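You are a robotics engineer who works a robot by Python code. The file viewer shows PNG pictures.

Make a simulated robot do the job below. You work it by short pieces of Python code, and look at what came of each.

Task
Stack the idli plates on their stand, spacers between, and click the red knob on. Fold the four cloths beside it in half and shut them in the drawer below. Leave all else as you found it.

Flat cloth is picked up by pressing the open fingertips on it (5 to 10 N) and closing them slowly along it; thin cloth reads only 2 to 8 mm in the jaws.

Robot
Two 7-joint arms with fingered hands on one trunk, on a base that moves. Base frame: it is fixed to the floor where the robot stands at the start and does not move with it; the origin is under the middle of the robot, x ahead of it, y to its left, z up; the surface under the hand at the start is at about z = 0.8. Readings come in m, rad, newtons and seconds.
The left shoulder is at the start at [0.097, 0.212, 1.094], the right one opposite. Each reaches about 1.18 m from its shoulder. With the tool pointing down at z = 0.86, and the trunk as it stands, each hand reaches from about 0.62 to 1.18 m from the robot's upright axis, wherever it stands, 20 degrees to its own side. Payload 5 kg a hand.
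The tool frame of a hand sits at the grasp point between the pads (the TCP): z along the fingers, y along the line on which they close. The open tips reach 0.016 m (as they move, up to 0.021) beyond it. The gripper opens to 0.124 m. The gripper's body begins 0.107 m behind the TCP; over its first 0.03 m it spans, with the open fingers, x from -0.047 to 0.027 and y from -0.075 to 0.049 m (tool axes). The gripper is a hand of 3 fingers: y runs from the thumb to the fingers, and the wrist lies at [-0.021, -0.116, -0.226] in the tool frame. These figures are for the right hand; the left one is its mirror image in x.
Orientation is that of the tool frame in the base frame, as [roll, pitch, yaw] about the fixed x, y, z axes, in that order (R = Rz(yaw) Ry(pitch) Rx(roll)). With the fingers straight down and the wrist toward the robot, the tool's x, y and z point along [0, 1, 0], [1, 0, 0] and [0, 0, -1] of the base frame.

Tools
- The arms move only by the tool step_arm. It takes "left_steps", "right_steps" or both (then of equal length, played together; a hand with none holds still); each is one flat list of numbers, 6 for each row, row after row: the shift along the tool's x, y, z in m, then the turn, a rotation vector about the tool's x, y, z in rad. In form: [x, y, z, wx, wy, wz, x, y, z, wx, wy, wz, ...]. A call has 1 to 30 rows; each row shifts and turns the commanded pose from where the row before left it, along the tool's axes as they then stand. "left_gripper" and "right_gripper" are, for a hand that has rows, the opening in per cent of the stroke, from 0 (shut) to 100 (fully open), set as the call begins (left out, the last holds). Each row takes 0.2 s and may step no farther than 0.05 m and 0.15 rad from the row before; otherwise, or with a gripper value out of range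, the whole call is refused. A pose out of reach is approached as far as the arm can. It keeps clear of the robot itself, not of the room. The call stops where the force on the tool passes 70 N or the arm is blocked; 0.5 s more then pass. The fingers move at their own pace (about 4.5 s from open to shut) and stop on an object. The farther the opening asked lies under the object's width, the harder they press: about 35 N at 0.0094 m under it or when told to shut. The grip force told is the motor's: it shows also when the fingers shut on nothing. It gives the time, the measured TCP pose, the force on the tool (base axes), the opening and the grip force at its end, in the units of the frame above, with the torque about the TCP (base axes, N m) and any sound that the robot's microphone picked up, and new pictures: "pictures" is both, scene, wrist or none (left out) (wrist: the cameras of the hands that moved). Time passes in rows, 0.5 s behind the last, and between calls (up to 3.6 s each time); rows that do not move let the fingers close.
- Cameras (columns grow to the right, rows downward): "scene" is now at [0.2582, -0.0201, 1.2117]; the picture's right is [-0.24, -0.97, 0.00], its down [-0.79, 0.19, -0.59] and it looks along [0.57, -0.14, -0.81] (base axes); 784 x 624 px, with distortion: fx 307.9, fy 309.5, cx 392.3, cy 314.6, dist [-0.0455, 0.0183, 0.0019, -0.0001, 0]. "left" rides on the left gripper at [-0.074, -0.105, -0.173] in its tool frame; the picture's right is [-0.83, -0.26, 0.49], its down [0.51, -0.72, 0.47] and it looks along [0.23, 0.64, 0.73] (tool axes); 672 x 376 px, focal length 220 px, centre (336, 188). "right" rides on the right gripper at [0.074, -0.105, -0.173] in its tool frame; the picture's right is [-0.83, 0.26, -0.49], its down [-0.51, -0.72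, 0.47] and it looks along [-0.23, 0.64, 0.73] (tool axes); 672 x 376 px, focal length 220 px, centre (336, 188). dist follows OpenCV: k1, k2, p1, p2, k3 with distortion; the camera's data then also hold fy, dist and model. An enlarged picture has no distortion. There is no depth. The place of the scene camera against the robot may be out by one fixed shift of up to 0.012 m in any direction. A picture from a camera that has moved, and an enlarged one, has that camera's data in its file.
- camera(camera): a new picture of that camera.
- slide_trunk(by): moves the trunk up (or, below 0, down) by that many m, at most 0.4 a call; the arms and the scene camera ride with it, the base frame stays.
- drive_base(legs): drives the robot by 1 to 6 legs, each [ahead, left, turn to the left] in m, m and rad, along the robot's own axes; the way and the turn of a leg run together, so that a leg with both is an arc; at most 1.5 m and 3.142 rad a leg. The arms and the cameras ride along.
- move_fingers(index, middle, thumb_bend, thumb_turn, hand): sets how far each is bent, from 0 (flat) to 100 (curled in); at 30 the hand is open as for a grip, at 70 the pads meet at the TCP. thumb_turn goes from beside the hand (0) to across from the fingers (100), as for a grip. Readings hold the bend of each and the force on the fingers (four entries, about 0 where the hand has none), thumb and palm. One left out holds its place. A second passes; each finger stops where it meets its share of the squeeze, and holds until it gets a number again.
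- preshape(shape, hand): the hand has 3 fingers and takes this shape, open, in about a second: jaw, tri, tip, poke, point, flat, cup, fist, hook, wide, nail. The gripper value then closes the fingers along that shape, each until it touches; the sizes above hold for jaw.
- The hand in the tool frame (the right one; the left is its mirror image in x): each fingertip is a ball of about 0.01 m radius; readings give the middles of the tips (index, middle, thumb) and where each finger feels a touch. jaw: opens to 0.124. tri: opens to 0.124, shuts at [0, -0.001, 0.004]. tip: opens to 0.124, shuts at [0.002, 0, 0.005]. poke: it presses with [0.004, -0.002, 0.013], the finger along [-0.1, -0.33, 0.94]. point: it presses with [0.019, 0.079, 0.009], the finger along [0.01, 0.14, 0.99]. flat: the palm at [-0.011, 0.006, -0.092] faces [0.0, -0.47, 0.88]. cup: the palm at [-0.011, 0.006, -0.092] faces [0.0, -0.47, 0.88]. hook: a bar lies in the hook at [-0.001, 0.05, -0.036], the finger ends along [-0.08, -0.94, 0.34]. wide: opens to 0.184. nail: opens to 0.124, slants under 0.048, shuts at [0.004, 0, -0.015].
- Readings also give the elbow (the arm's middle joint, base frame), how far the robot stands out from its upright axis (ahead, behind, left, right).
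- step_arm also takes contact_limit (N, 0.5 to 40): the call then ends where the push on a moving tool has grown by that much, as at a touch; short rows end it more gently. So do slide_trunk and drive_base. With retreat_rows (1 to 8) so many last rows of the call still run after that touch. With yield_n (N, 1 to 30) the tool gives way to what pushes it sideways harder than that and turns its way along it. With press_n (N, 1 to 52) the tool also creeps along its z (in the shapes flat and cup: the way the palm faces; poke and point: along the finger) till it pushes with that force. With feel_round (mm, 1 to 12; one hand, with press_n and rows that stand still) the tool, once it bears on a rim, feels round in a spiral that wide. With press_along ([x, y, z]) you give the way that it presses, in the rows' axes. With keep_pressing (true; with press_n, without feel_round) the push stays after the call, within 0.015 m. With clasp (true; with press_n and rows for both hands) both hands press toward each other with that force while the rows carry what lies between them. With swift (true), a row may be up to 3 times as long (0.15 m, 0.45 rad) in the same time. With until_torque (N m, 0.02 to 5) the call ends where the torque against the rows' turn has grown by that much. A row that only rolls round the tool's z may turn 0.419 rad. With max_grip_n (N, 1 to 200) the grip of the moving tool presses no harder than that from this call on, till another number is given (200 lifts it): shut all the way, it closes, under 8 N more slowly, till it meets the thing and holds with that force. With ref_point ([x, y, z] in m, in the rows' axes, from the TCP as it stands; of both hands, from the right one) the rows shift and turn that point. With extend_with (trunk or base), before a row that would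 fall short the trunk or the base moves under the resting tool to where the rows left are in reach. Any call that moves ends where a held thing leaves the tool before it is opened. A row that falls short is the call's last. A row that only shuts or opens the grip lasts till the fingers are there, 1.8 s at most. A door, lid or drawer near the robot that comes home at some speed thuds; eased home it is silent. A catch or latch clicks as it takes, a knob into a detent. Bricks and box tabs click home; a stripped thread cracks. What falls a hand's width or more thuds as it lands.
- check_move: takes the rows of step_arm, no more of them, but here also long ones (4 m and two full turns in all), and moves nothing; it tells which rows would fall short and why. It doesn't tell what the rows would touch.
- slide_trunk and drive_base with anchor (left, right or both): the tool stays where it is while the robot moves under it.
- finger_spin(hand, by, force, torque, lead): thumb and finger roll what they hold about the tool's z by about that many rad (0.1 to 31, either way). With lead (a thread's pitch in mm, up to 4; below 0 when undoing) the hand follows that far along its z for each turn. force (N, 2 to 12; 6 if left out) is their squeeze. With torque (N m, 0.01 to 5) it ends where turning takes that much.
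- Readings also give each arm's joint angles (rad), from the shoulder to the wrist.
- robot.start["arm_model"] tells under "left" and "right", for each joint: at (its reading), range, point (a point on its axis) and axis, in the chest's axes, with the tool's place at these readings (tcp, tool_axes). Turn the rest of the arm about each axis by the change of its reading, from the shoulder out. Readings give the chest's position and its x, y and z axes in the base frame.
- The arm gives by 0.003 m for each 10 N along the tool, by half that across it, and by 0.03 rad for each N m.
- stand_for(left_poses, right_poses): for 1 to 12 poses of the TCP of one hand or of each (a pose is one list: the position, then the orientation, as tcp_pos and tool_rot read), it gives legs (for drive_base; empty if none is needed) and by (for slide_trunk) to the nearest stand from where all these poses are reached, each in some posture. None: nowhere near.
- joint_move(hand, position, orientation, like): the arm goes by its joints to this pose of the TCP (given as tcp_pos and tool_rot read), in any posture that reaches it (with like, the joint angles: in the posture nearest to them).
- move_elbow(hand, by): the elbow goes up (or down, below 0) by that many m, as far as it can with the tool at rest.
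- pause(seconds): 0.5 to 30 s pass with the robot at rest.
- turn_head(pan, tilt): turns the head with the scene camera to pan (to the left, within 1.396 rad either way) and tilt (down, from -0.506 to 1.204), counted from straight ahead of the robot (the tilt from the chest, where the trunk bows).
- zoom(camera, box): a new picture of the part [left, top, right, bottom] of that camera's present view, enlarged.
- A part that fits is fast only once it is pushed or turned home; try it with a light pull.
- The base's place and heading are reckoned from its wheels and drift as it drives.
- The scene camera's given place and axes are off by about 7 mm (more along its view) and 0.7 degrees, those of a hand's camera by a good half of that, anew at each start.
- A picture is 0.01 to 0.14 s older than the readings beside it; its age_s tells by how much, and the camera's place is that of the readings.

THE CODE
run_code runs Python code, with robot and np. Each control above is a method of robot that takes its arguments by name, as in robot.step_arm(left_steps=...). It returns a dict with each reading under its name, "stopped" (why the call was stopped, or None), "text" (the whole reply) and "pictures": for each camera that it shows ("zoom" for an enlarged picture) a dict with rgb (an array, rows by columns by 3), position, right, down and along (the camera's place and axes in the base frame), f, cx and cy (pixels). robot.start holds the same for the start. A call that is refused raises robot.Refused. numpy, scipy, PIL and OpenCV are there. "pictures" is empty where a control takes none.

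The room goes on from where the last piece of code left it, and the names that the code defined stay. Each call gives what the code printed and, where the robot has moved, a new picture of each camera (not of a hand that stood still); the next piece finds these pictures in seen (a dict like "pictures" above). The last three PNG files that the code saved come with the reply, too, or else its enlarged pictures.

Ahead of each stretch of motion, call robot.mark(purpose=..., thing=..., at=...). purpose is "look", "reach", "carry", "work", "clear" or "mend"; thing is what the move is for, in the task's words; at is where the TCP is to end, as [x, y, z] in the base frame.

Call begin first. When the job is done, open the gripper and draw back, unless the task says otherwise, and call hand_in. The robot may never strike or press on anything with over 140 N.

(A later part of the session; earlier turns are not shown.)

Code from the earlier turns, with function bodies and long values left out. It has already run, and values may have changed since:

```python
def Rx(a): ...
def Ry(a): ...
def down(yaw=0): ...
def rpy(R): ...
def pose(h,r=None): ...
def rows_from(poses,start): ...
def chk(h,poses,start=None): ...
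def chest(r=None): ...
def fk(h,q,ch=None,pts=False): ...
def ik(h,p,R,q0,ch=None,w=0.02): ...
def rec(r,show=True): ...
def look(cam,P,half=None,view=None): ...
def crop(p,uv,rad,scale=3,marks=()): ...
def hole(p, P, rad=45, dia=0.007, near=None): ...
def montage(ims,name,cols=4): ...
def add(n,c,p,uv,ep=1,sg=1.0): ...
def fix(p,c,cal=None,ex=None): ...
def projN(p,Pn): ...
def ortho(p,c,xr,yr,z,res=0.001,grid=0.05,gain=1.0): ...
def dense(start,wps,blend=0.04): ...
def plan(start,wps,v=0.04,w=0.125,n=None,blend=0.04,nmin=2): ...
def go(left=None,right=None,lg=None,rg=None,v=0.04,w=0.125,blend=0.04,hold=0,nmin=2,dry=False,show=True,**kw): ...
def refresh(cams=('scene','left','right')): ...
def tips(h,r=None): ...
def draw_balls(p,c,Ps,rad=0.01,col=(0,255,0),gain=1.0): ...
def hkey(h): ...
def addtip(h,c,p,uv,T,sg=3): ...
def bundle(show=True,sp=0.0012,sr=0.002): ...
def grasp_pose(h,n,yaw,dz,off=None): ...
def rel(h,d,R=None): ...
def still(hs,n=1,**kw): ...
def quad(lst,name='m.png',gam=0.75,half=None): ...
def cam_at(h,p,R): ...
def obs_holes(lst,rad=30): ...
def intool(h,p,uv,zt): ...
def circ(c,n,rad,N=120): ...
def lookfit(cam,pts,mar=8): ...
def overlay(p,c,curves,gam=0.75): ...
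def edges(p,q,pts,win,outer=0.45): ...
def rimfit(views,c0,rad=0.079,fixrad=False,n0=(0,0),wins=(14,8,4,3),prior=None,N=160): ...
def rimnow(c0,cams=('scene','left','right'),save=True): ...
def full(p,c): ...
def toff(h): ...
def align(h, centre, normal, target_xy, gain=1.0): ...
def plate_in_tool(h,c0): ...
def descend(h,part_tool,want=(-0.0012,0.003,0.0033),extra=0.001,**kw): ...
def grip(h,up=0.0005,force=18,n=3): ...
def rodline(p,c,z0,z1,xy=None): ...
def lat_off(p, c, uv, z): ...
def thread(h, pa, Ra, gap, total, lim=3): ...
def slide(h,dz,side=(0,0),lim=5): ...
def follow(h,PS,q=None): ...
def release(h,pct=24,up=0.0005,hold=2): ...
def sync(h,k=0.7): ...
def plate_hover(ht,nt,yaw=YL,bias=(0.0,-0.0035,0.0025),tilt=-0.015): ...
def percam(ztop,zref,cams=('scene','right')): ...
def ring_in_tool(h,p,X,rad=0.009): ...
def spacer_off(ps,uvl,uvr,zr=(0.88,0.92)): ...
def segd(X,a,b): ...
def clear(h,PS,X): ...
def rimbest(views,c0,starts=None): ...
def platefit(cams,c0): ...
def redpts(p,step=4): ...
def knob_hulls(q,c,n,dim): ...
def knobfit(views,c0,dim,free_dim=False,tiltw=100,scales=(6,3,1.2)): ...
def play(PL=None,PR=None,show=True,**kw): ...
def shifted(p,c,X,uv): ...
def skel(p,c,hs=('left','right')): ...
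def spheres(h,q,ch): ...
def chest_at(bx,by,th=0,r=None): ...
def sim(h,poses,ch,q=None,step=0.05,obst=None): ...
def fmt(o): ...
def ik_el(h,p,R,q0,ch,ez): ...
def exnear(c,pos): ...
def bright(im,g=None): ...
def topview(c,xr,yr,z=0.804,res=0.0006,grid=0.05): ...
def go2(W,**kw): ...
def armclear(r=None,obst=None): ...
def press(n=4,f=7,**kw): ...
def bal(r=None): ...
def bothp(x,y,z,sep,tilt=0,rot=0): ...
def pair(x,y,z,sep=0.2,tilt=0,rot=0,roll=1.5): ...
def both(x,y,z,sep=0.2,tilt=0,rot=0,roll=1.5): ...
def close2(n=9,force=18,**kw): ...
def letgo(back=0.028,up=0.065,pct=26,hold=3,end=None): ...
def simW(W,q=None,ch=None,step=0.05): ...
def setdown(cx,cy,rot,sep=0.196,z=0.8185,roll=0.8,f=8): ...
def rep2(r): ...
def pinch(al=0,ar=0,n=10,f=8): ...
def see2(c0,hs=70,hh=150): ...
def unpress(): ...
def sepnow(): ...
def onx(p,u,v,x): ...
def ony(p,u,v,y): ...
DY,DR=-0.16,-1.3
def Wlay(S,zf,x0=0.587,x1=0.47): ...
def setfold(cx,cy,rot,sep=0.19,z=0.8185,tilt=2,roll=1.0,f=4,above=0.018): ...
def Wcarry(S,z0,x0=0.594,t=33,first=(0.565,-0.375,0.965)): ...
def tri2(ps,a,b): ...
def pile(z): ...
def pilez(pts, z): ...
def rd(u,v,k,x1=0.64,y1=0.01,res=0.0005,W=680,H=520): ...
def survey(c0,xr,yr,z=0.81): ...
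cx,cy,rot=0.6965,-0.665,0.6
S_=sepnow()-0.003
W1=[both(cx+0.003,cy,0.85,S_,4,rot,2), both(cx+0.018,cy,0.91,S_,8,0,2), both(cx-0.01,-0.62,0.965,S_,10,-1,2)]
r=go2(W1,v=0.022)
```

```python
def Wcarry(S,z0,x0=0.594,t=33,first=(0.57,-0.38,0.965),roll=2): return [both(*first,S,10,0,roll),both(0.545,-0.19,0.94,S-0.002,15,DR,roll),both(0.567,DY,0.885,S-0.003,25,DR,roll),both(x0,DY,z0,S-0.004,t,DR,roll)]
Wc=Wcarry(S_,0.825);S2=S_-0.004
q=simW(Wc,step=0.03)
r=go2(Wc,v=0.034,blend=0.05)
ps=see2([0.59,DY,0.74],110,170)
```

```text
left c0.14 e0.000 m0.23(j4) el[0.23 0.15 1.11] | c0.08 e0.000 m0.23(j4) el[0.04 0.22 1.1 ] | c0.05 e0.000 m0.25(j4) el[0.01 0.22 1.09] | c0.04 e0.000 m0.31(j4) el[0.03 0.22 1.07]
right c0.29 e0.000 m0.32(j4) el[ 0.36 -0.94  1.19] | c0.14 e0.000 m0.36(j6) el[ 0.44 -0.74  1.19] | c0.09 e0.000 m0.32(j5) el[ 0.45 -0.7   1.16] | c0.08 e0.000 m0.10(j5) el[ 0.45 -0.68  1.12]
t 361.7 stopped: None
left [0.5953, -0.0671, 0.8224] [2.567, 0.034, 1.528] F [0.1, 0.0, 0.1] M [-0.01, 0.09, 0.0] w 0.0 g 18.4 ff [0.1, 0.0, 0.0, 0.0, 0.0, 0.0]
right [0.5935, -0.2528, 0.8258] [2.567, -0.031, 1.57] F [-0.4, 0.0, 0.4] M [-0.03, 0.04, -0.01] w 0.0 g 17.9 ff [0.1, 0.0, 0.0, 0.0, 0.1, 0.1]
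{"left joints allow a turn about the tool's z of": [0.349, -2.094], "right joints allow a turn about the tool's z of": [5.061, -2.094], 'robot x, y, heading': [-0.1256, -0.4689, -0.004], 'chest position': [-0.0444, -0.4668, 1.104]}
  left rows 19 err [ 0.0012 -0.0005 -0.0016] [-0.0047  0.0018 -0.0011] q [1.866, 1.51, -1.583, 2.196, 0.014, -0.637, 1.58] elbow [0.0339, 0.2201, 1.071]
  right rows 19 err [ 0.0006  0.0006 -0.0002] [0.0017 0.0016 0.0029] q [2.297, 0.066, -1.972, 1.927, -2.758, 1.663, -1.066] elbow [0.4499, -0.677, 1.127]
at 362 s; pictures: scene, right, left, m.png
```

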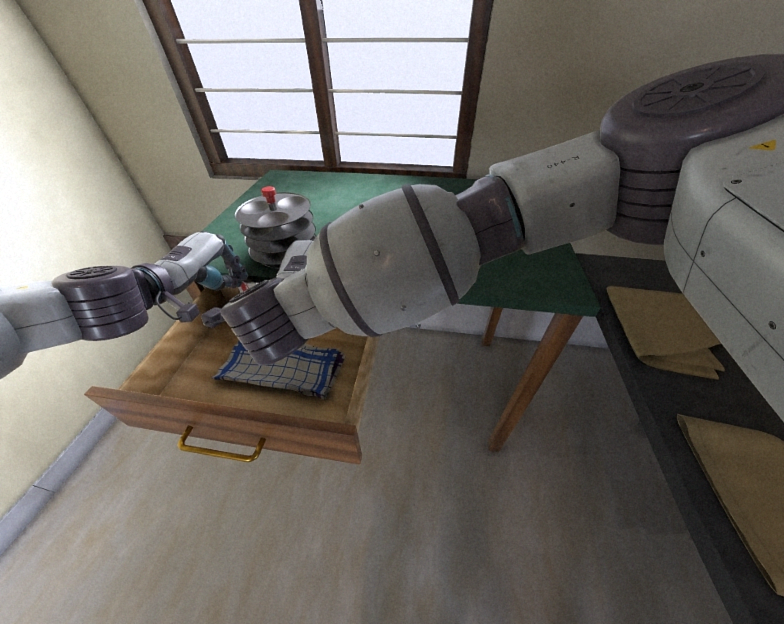

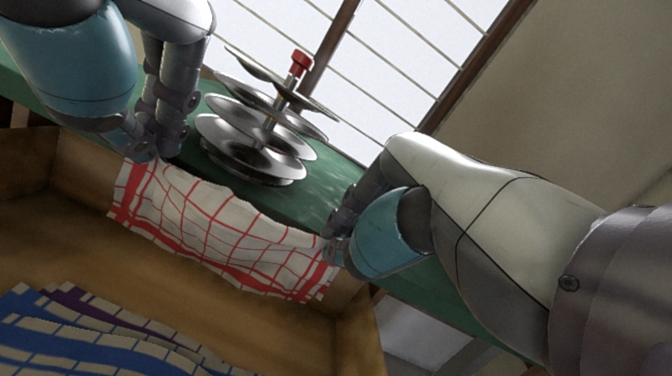

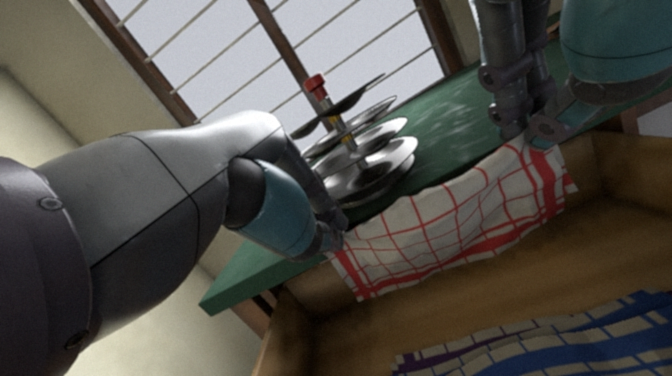

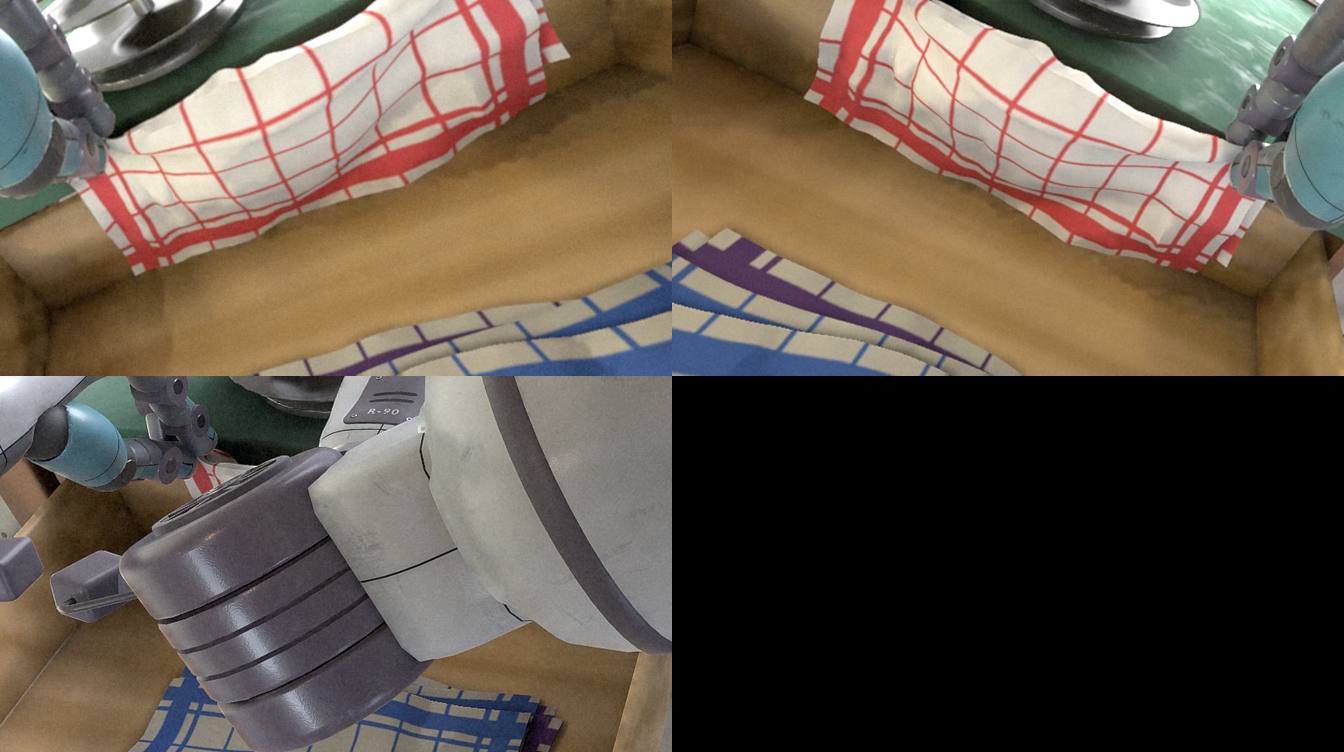

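```python
print(tri2(ps,(134,275),(805,97)),tri2(ps,(546,94),(1198,272)))
Wl=[both(0.585,DY,0.792,S2,33,DR,2),both(0.55,DY,0.766,S2,31,DR,2),both(0.51,DY,0.738,S2,26,DR,2),both(0.475,DY,0.713,S2,20,DR,2)]
r=go2(Wl,v=0.017,blend=0.012)
ps=see2([0.52,DY,0.68],100,170)
```

```text
(array([ 0.6349, -0.0308,  0.6958]), [0.0015, 0.0015]) (array([ 0.6087, -0.2718,  0.7165]), [0.0021, 0.0021])
t 365.1 stopped: None
left [0.476, -0.067, 0.7106] [2.794, 0.039, 1.532] F [0.2, 0.0, 0.1] M [-0.01, 0.04, -0.02] w 0.0 g 18.0 ff [0.0, 0.1, 0.1, 0.1, 0.0, 0.0]
right [0.4746, -0.2523, 0.7142] [2.792, -0.031, 1.559] F [0.4, 0.2, -0.1] M [-0.03, 0.04, -0.02] w 0.0 g 18.1 ff [0.0, 0.0, 0.0, 0.1, 0.0, 0.0]
{"left joints allow a turn about the tool's z of": [0.349, -1.92], "right joints allow a turn about the tool's z of": [5.061, -2.443], 'robot x, y, heading': [-0.1256, -0.4689, -0.004], 'chest position': [-0.0443, -0.4667, 1.104]}
  left rows 12 err [ 0.0009 -0.0004 -0.0014] [-0.0061  0.0019 -0.0042] q [1.674, 1.604, -1.628, 2.3, -0.005, -0.644, 1.585] elbow [-0.0108, 0.2241, 1.0809]
  right rows 12 err [0.0007 0.0011 0.0002] [-0.0018 -0.0003 -0.0011] q [2.135, 0.021, -2.0, 2.019, -2.683, 1.742, -0.97] elbow [0.449, -0.6569, 1.0479]
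at 365 s; pictures: scene, right, left, m.png
```

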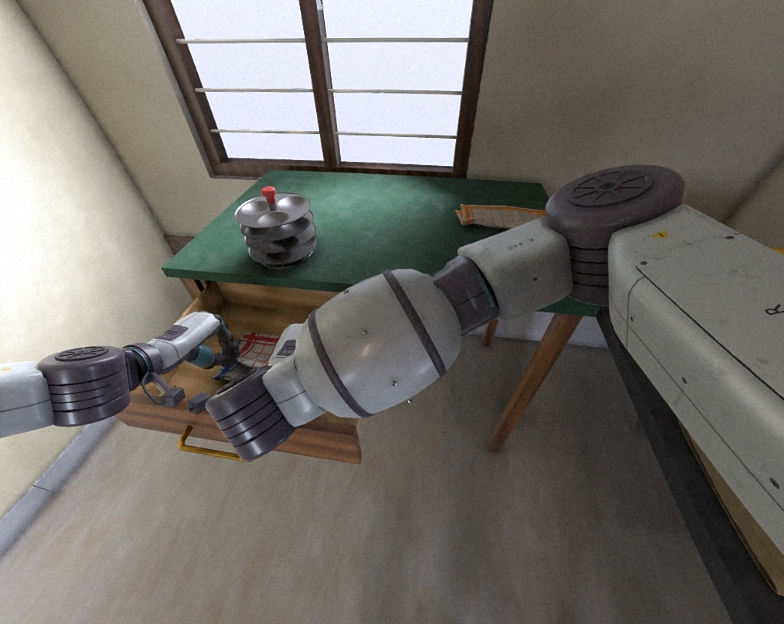

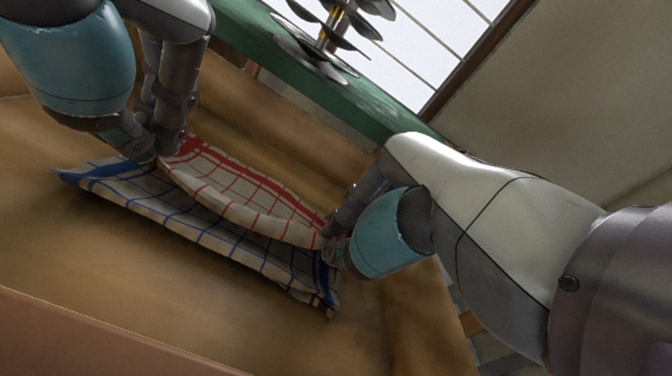

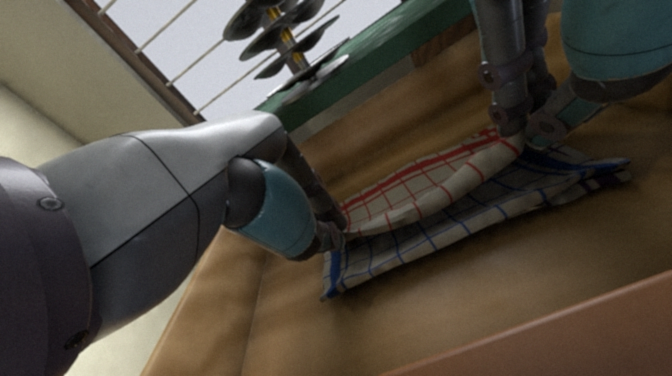

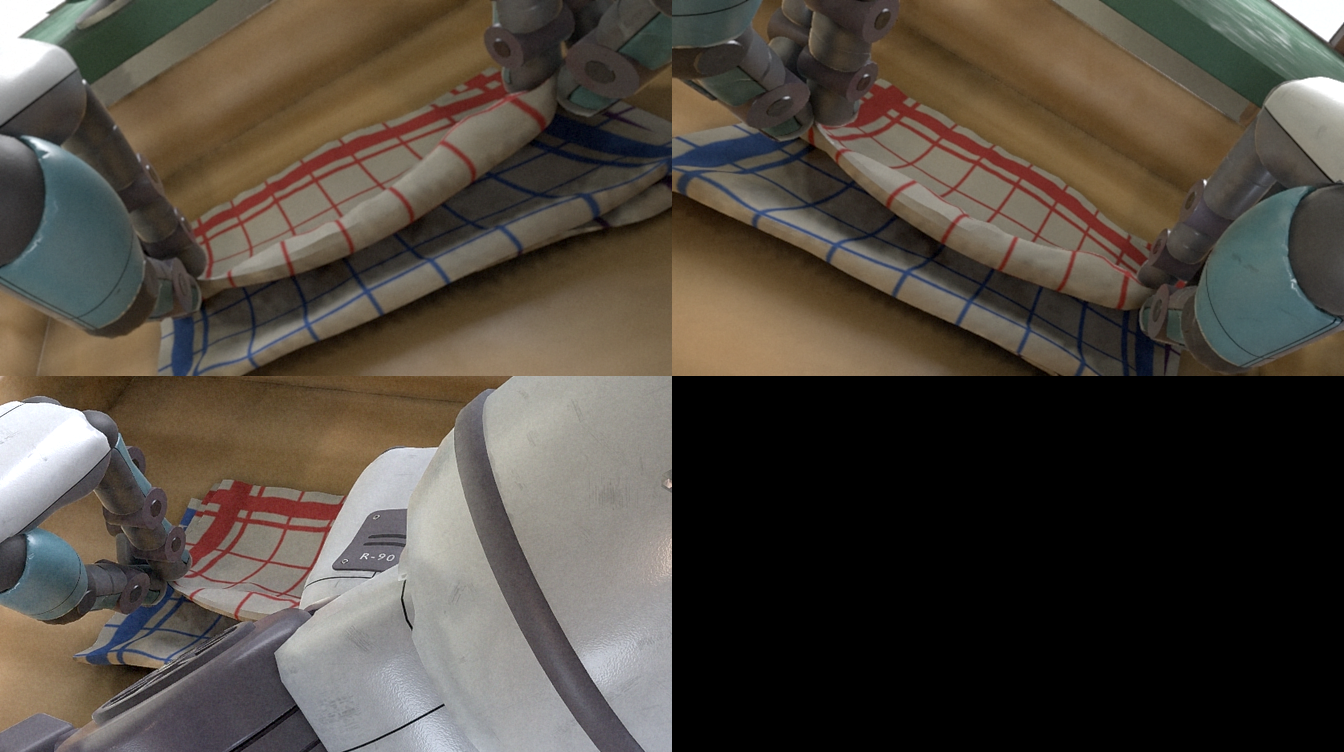

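```python
E=both(0.485,-0.18,0.825,0.19,4,DR)
robot.mark(purpose='clear',thing='red cloth',at=[0.485,-0.18,0.825])
r=letgo(back=0.016,end=E)
pile(0.675)
```

```text
t 368.0 stopped: None
left [0.4865, -0.0821, 0.8225] [3.072, 0.029, 1.542] F [0.1, 0.3, 0.0] M [-0.04, 0.02, -0.03] w 0.0339 g 0.0 ff [0.0, 0.1, 0.0, 0.1, 0.0, 0.1]
right [0.4855, -0.2773, 0.8269] [3.074, -0.023, 1.55] F [-0.1, 0.1, 0.3] M [-0.03, 0.01, -0.02] w 0.0291 g 0.1 ff [0.1, 0.0, 0.0, 0.0, 0.1, 0.0]
{"left joints allow a turn about the tool's z of": [3.84, -1.92], "right joints allow a turn about the tool's z of": [4.887, -1.396], 'robot x, y, heading': [-0.1256, -0.4689, -0.004], 'chest position': [-0.0444, -0.4666, 1.104]}
  left err [ 0.0013 -0.0001 -0.0015] [-0.0029  0.0003 -0.0043] q [1.803, 1.566, -1.316, 2.311, 0.937, -0.951, 0.935] elbow [0.011, 0.2231, 1.0861]
  right err [0.0017 0.0007 0.0009] [-0.0031  0.0023  0.0001] q [2.251, 0.176, -1.73, 2.053, -2.271, 1.641, -1.21] elbow [0.448, -0.7281, 1.1129]
at 368 s; pictures: scene, right, left, tv.png
```

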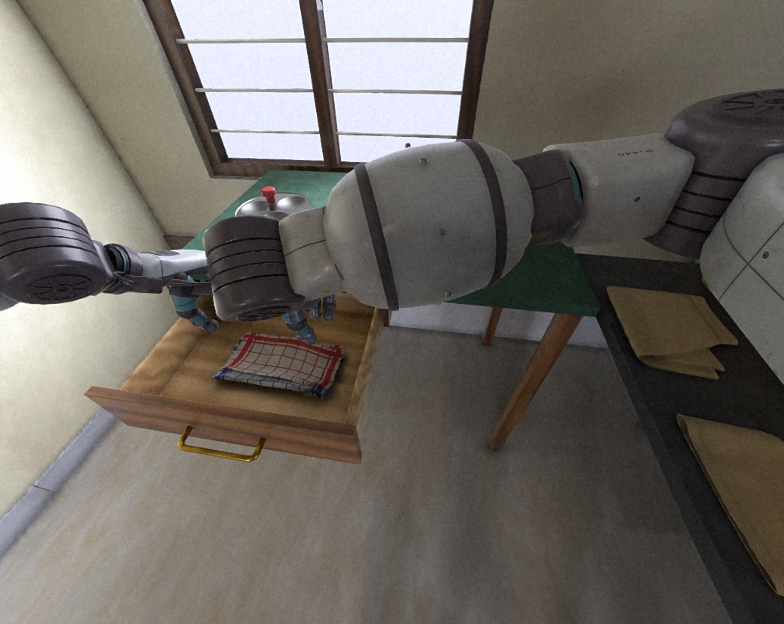

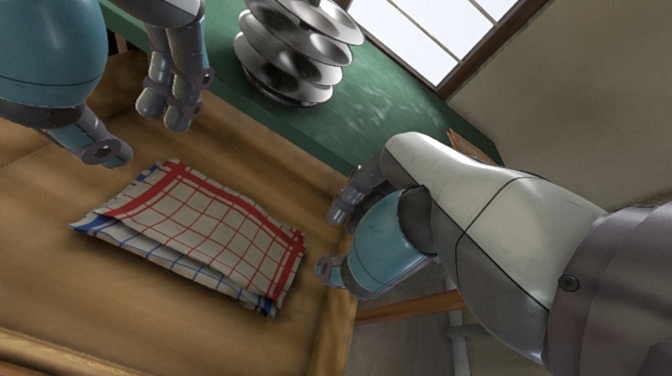

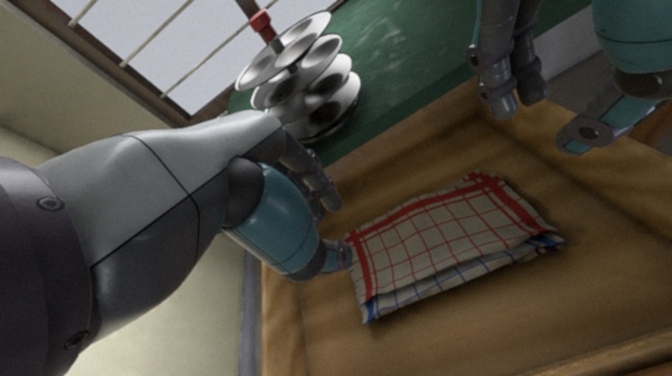

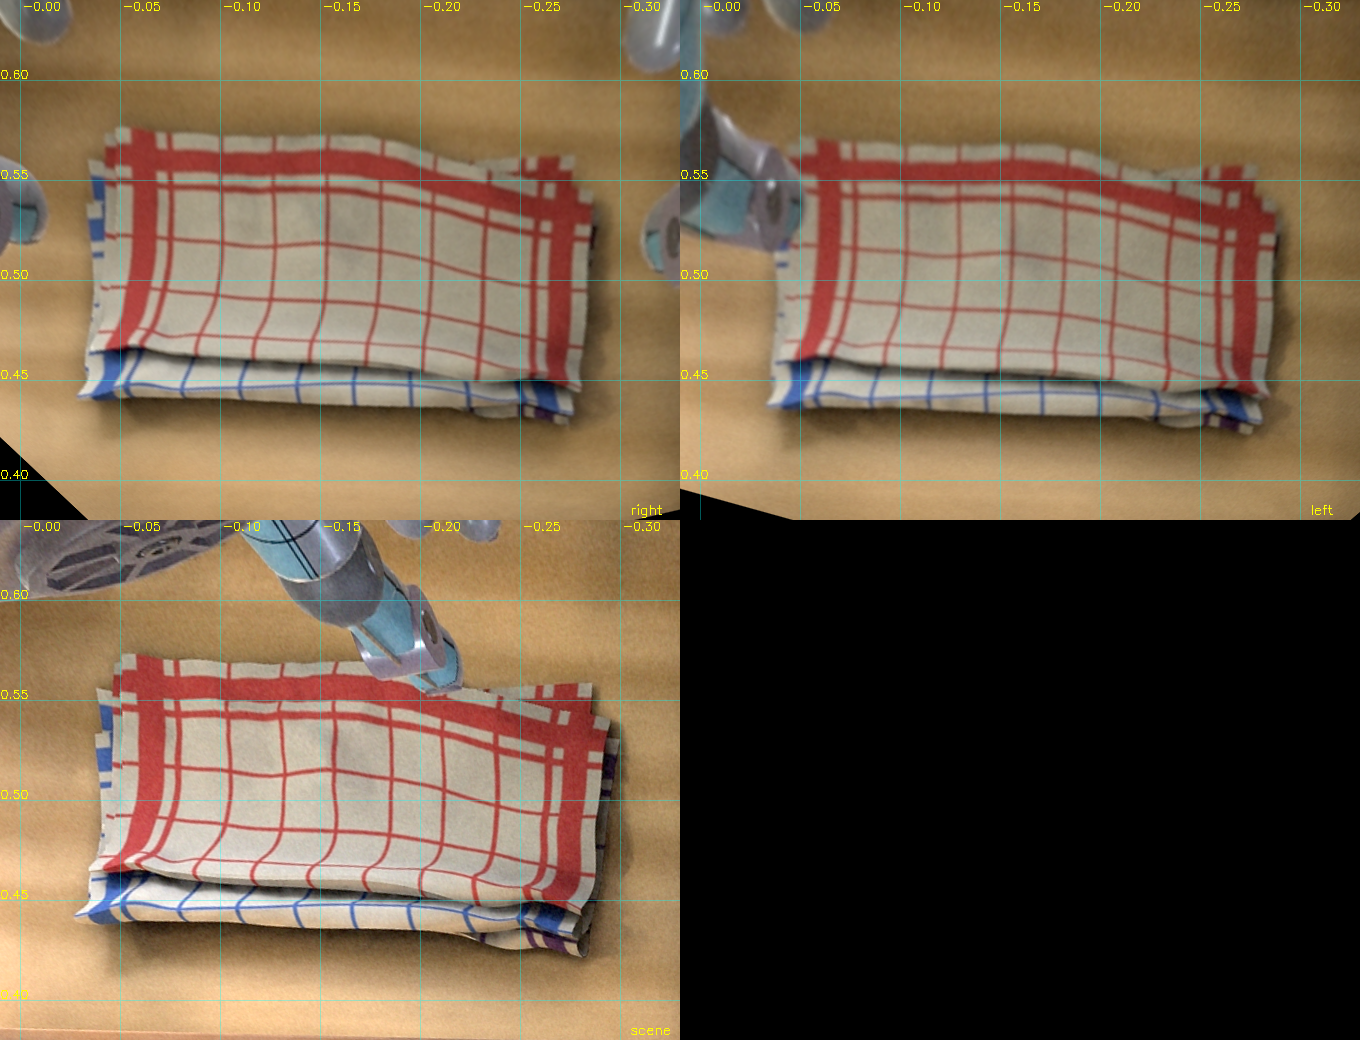

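```python
Wb=[both(0.525,-0.33,0.875,0.19,3,-2),both(0.66,-0.56,0.90,0.19,2,-1),both(0.86,-0.66,0.89,0.19,1,0,1.5),both(0.90,-0.667,0.865,0.19,1,0,1.5)]
o=sim('left',[w[0] for w in Wb+[both(0.90,-0.667,0.815,0.19,1,0,1.5)]],chest(),step=0.03);print(fmt(o))
assert min(k['clear'] for k in o)>0.04 and max(k['err'] for k in o)<0.002
robot.mark(purpose='reach',thing='orange cloth',at=[0.90,-0.667,0.817])
r=go2(Wb,v=0.04,lg=40,rg=40,blend=0.06)
print(armclear())
L,Rr,Sc=survey([0.92,-0.667,0.81],(0.83,1.07),(-0.83,-0.50))
```

```text
c0.08 e0.000 m0.19(j4) el[0.17 0.18 1.05] | c0.09 e0.000 m0.48(j6) el[ 0.39 -0.02  1.04] | c0.15 e0.000 m0.58(j2) el[ 0.45 -0.21  1.05] | c0.17 e0.000 m0.49(j2) el[ 0.45 -0.25  1.05] | c0.15 e0.000 m0.49(j2) el[ 0.45 -0.25  1.02]
t 372.5 stopped: None
left [0.8982, -0.57, 0.8639] [3.129, 0.032, 1.572] F [0.3, -0.4, 0.0] M [0.06, 0.05, 0.03] w 0.0487 g 0.1 ff [0.0, 0.0, 0.1, 0.0, 0.1, 0.0]
right [0.9009, -0.765, 0.866] [3.133, -0.028, 1.574] F [-0.5, -0.1, 0.4] M [0.01, -0.04, 0.01] w 0.0459 g 0.1 ff [0.0, 0.1, 0.0, 0.0, 0.1, 0.0]
{"left joints allow a turn about the tool's z of": [1.047, -0.873], "right joints allow a turn about the tool's z of": [1.047, -0.175], 'robot x, y, heading': [-0.1256, -0.4689, -0.004], 'chest position': [-0.0445, -0.4666, 1.1039]}
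  left rows 20 err [ 0.0002 -0.001  -0.0001] [-0.0058  0.0049  0.0015] q [2.089, 0.087, -1.346, 0.916, 0.881, -1.206, 0.883] elbow [0.45, -0.2492, 1.0491]
  right rows 20 err [-0.0001  0.      0.    ] [0.0018 0.0089 0.003 ] q [2.239, 0.67, -1.66, 1.112, -1.812, 0.934, -2.592] elbow [0.3681, -0.9479, 1.106]
{'left': np.float64(0.169), 'right': np.float64(0.484)}
at 372 s; pictures: scene, right, left, m.png, s.png, tv.png
```

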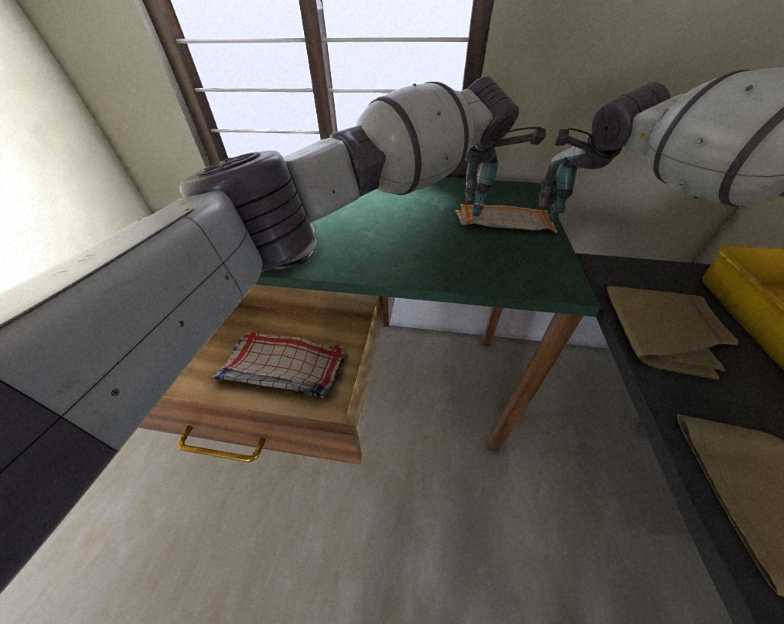

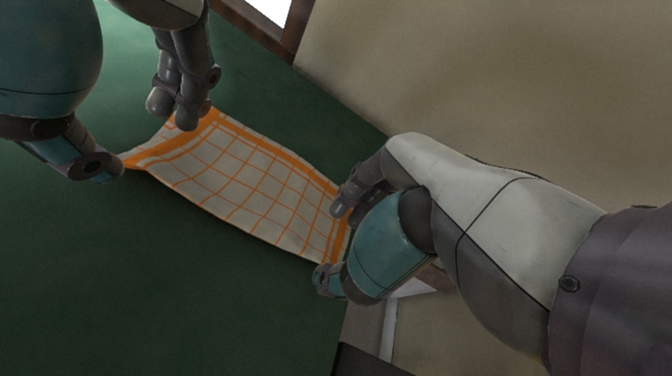

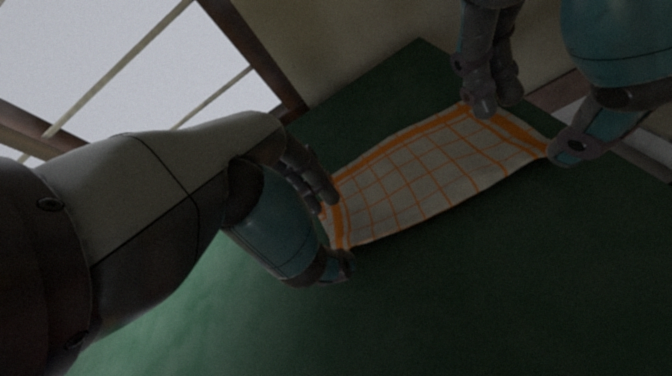

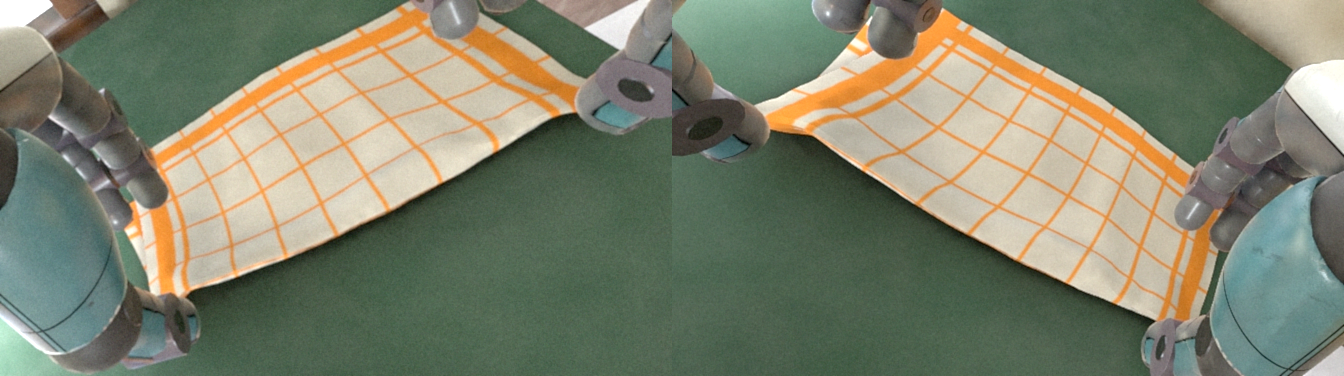

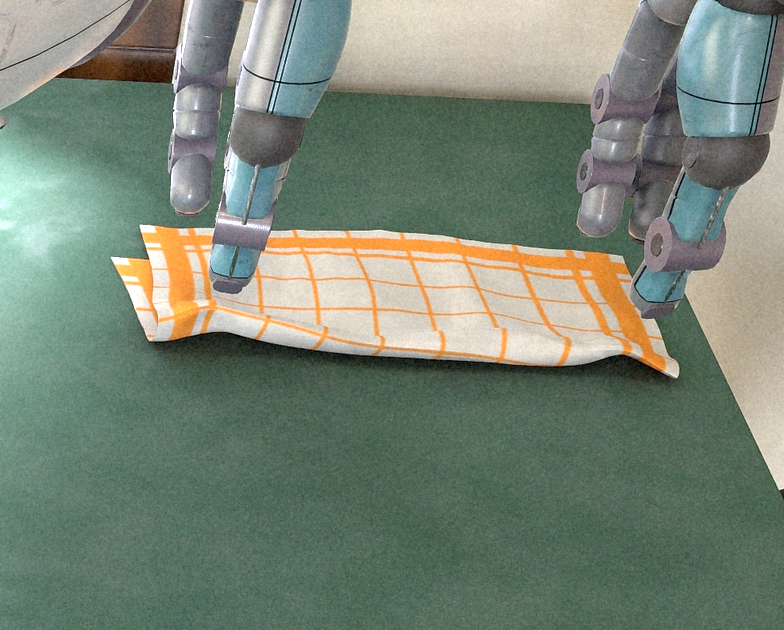

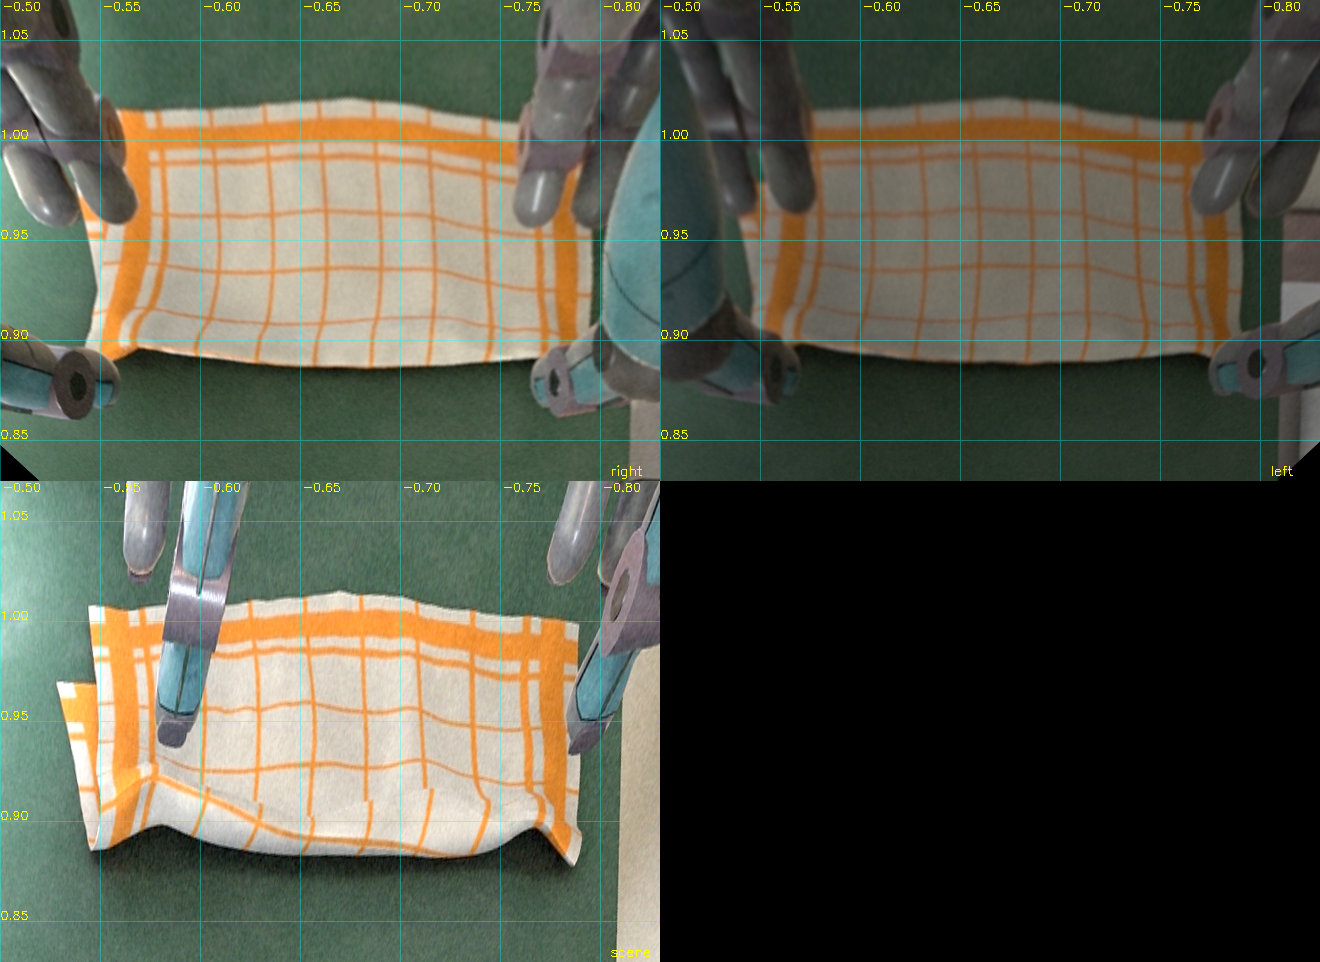

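```python
cx,cy,rot=0.894,-0.669,-4.0
r=setfold(cx,cy,rot,sep=0.186,roll=2.0,tilt=1.3)
ps=see2([cx,cy,0.81],55,170)
```

```text
left [0.8985, -0.574, 0.8143] [3.124, 0.037, 1.497] F [0.3, 0.0, 2.6] cop -0.0789 w 0.049 g 0.0 ff [0.1, 0.0, 0.0, 0.0, 2.5, 0.0] tips [[-0.0077, 0.0347, 0.0033], [0.0159, 0.0338, 0.0043], [-0.0001, -0.0349, 0.0034]]
right [0.8877, -0.7645, 0.8188] [3.122, -0.033, 1.496] F [0.4, 0.0, 3.2] cop -0.0381 w 0.0504 g 0.0 ff [0.0, 0.0, 0.0, 0.1, 3.2, 0.1] tips [[0.0081, 0.0339, 0.005], [-0.0163, 0.0333, 0.0037], [0.0001, -0.0367, 0.0035]]
at 375 s; pictures: scene, right, left, m.png
```

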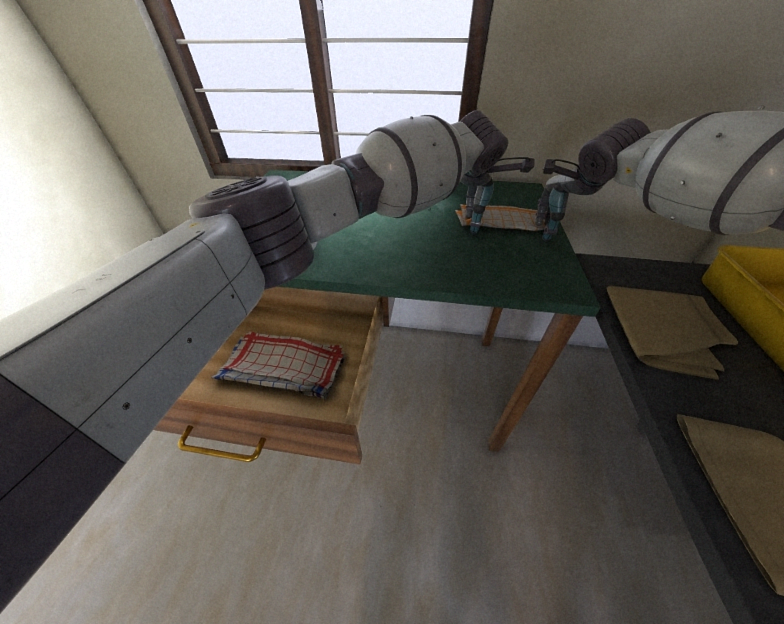

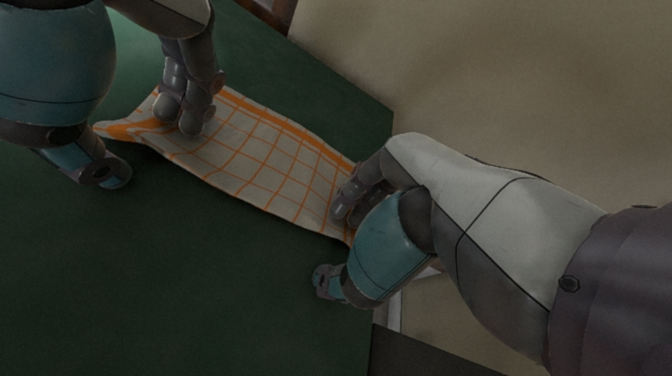

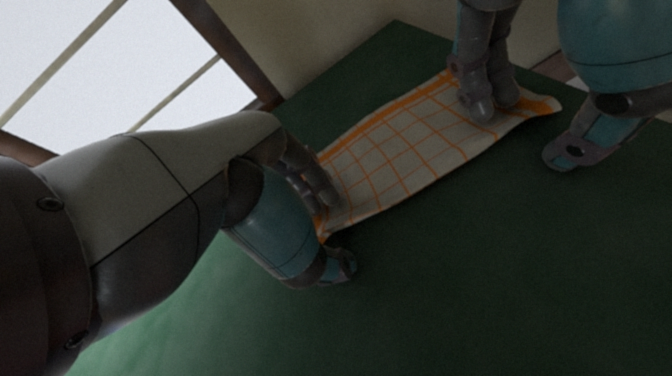

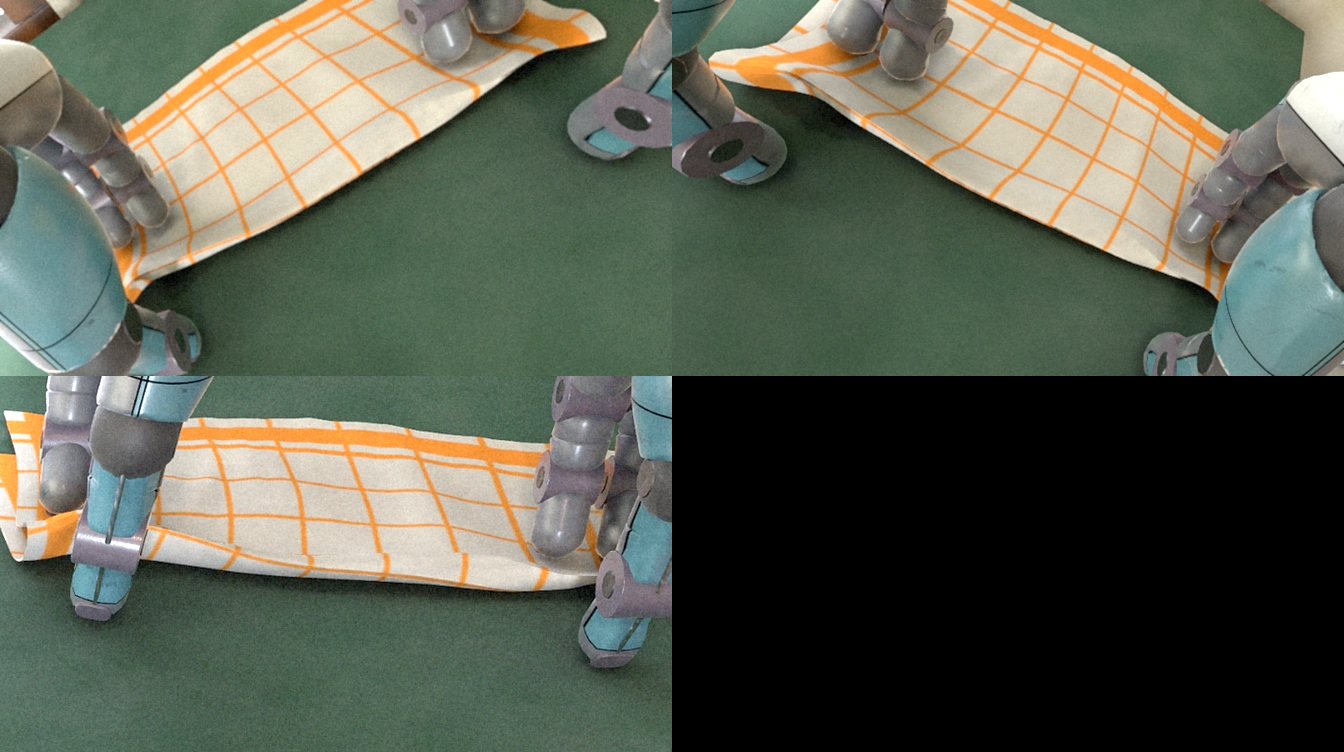

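```python
r=rec(robot.step_arm(left_steps=[0,0,0,0.010,0,0]+[0.0]*6*10,right_steps=[0,0,0,0.008,0,0]+[0.0]*6*10,press_n=3,left_gripper=0,right_gripper=0,max_grip_n=7.5),False);rep2(r)
ps=see2([cx,cy,0.81],55,170)
```

```text
left [0.8982, -0.5742, 0.8148] [3.133, 0.038, 1.497] F [0.1, -0.3, 2.7] cop -0.0155 w 0.0 g 7.7 ff [0.0, 0.0, 0.0, 0.1, 0.0, 0.0] tips [[-0.0097, 0.0061, 0.0054], [0.0149, 0.004, 0.0049], [0.0004, -0.0119, 0.0037]]
right [0.8881, -0.7641, 0.8197] [3.133, -0.032, 1.498] F [0.4, 1.0, 2.6] cop 0.0141 w 0.0 g 7.4 ff [0.0, 0.0, 0.0, 0.0, 0.1, 0.0] tips [[0.0077, 0.004, 0.0053], [-0.0162, 0.004, 0.005], [0.0, -0.0101, 0.004]]
at 378 s; pictures: scene, right, left, m.png
```

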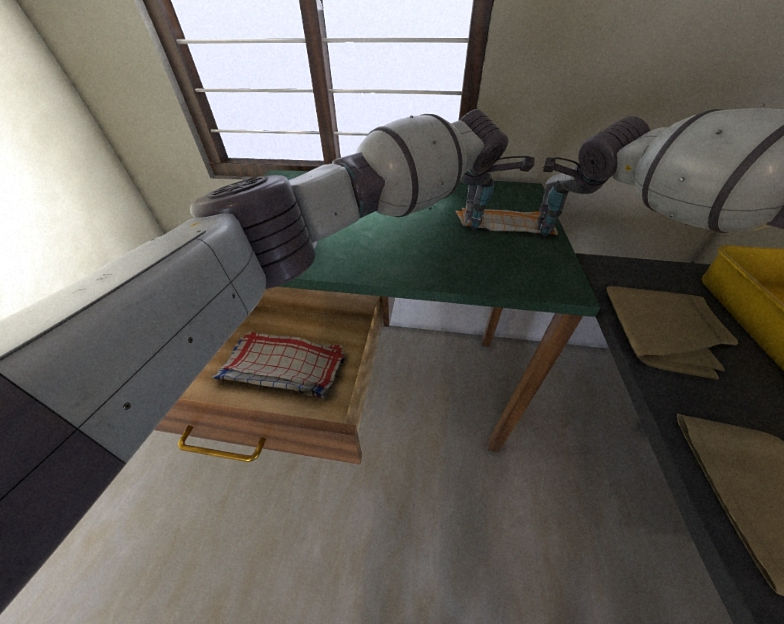

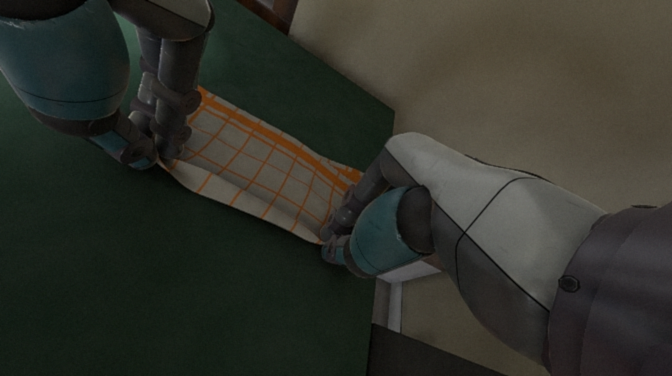

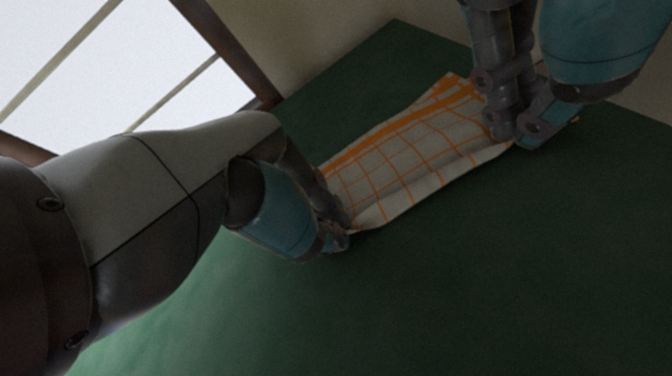

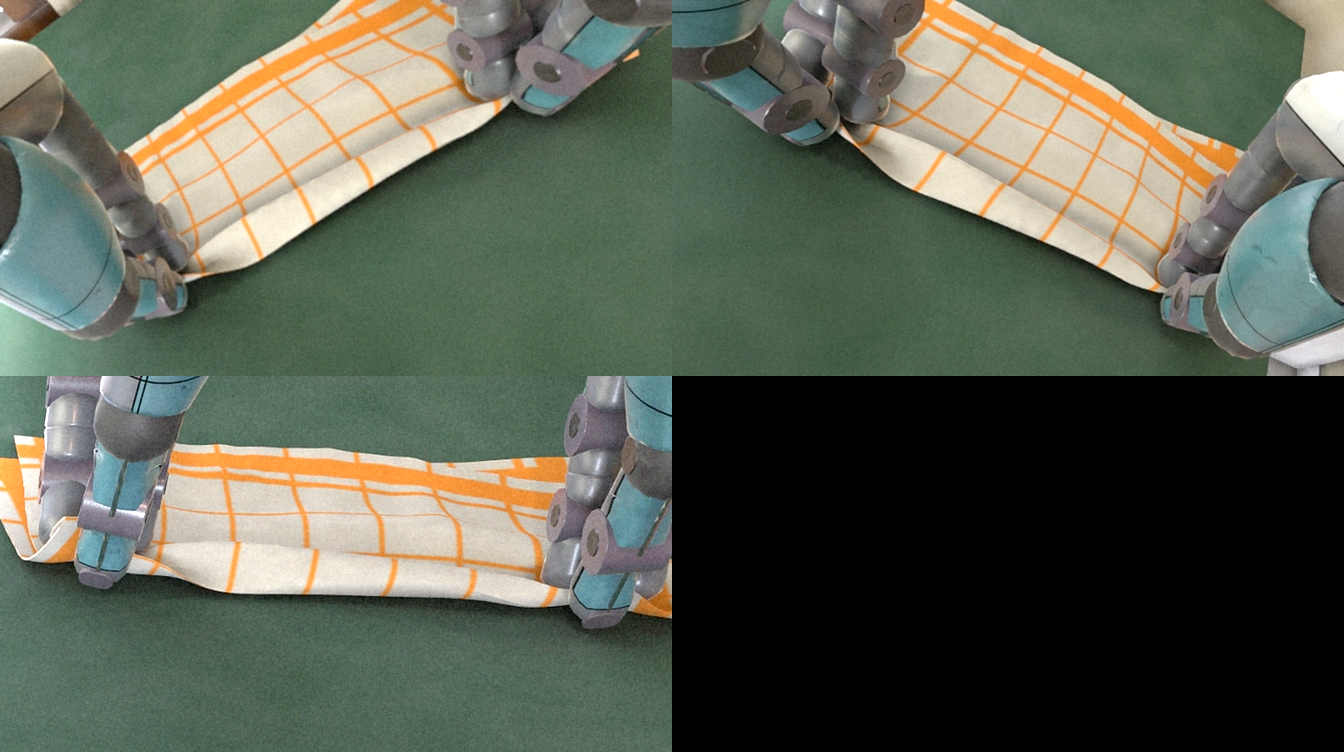

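```python
r=close2(2,18)
unpress(); S_=sepnow()-0.002;print(S_)
W1=[both(cx+0.003,cy,0.85,S_,4,rot,2), both(cx+0.015,cy,0.91,S_,8,-2,2), both(cx-0.05,-0.63,0.965,S_,10,-1,2)]
robot.mark(purpose='carry',thing='orange cloth',at=[0.49,DY,0.72])
r=go2(W1,v=0.022)
ps=see2([cx-0.05,-0.63,0.90],80,170)
```

```text
left [0.8982, -0.5744, 0.8149] [0.2, -0.5, 2.4] w 0.0 g 18.2 [[-0.0097, 0.0061, 0.0054], [0.0154, 0.0017, 0.0039], [0.0004, -0.0119, 0.0037]]
right [0.888, -0.7641, 0.8195] [-0.4, 1.2, 2.5] w 0.0 g 17.7 [[0.0101, 0.0025, 0.0042], [-0.015, 0.0055, 0.0058], [0.0, -0.0097, 0.0036]]
0.18217364089358712
t 381.6 stopped: None
left [0.8439, -0.5364, 0.9635] [2.962, 0.036, 1.547] F [0.2, -0.5, 0.0] M [0.03, 0.05, 0.0] w 0.0 g 18.3 ff [0.1, 0.0, 0.0, 0.0, 0.0, 0.1]
right [0.8437, -0.7253, 0.9662] [2.965, -0.036, 1.56] F [-0.1, 0.0, 0.3] M [0.02, 0.05, 0.03] w 0.0 g 17.8 ff [0.0, 0.0, 0.0, 0.0, 0.0, 0.0]
{"left joints allow a turn about the tool's z of": [1.92, -1.571], "right joints allow a turn about the tool's z of": [2.443, -0.349], 'robot x, y, heading': [-0.1256, -0.4689, -0.004], 'chest position': [-0.0438, -0.4668, 1.1025]}
  left rows 11 err [ 0.0003 -0.0005 -0.0005] [-0.0017 -0.0049 -0.0001] q [2.149, 0.297, -1.333, 1.351, 0.789, -1.309, 1.051] elbow [0.4401, -0.149, 1.0762]
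  right rows 11 err [ 0.0003 -0.0012  0.0002] [ 0.0016 -0.002   0.0005] q [2.361, 0.81, -1.658, 1.489, -2.026, 0.983, -2.272] elbow [0.323, -1.0, 1.1449]
at 382 s; pictures: scene, right, left, m.png
```

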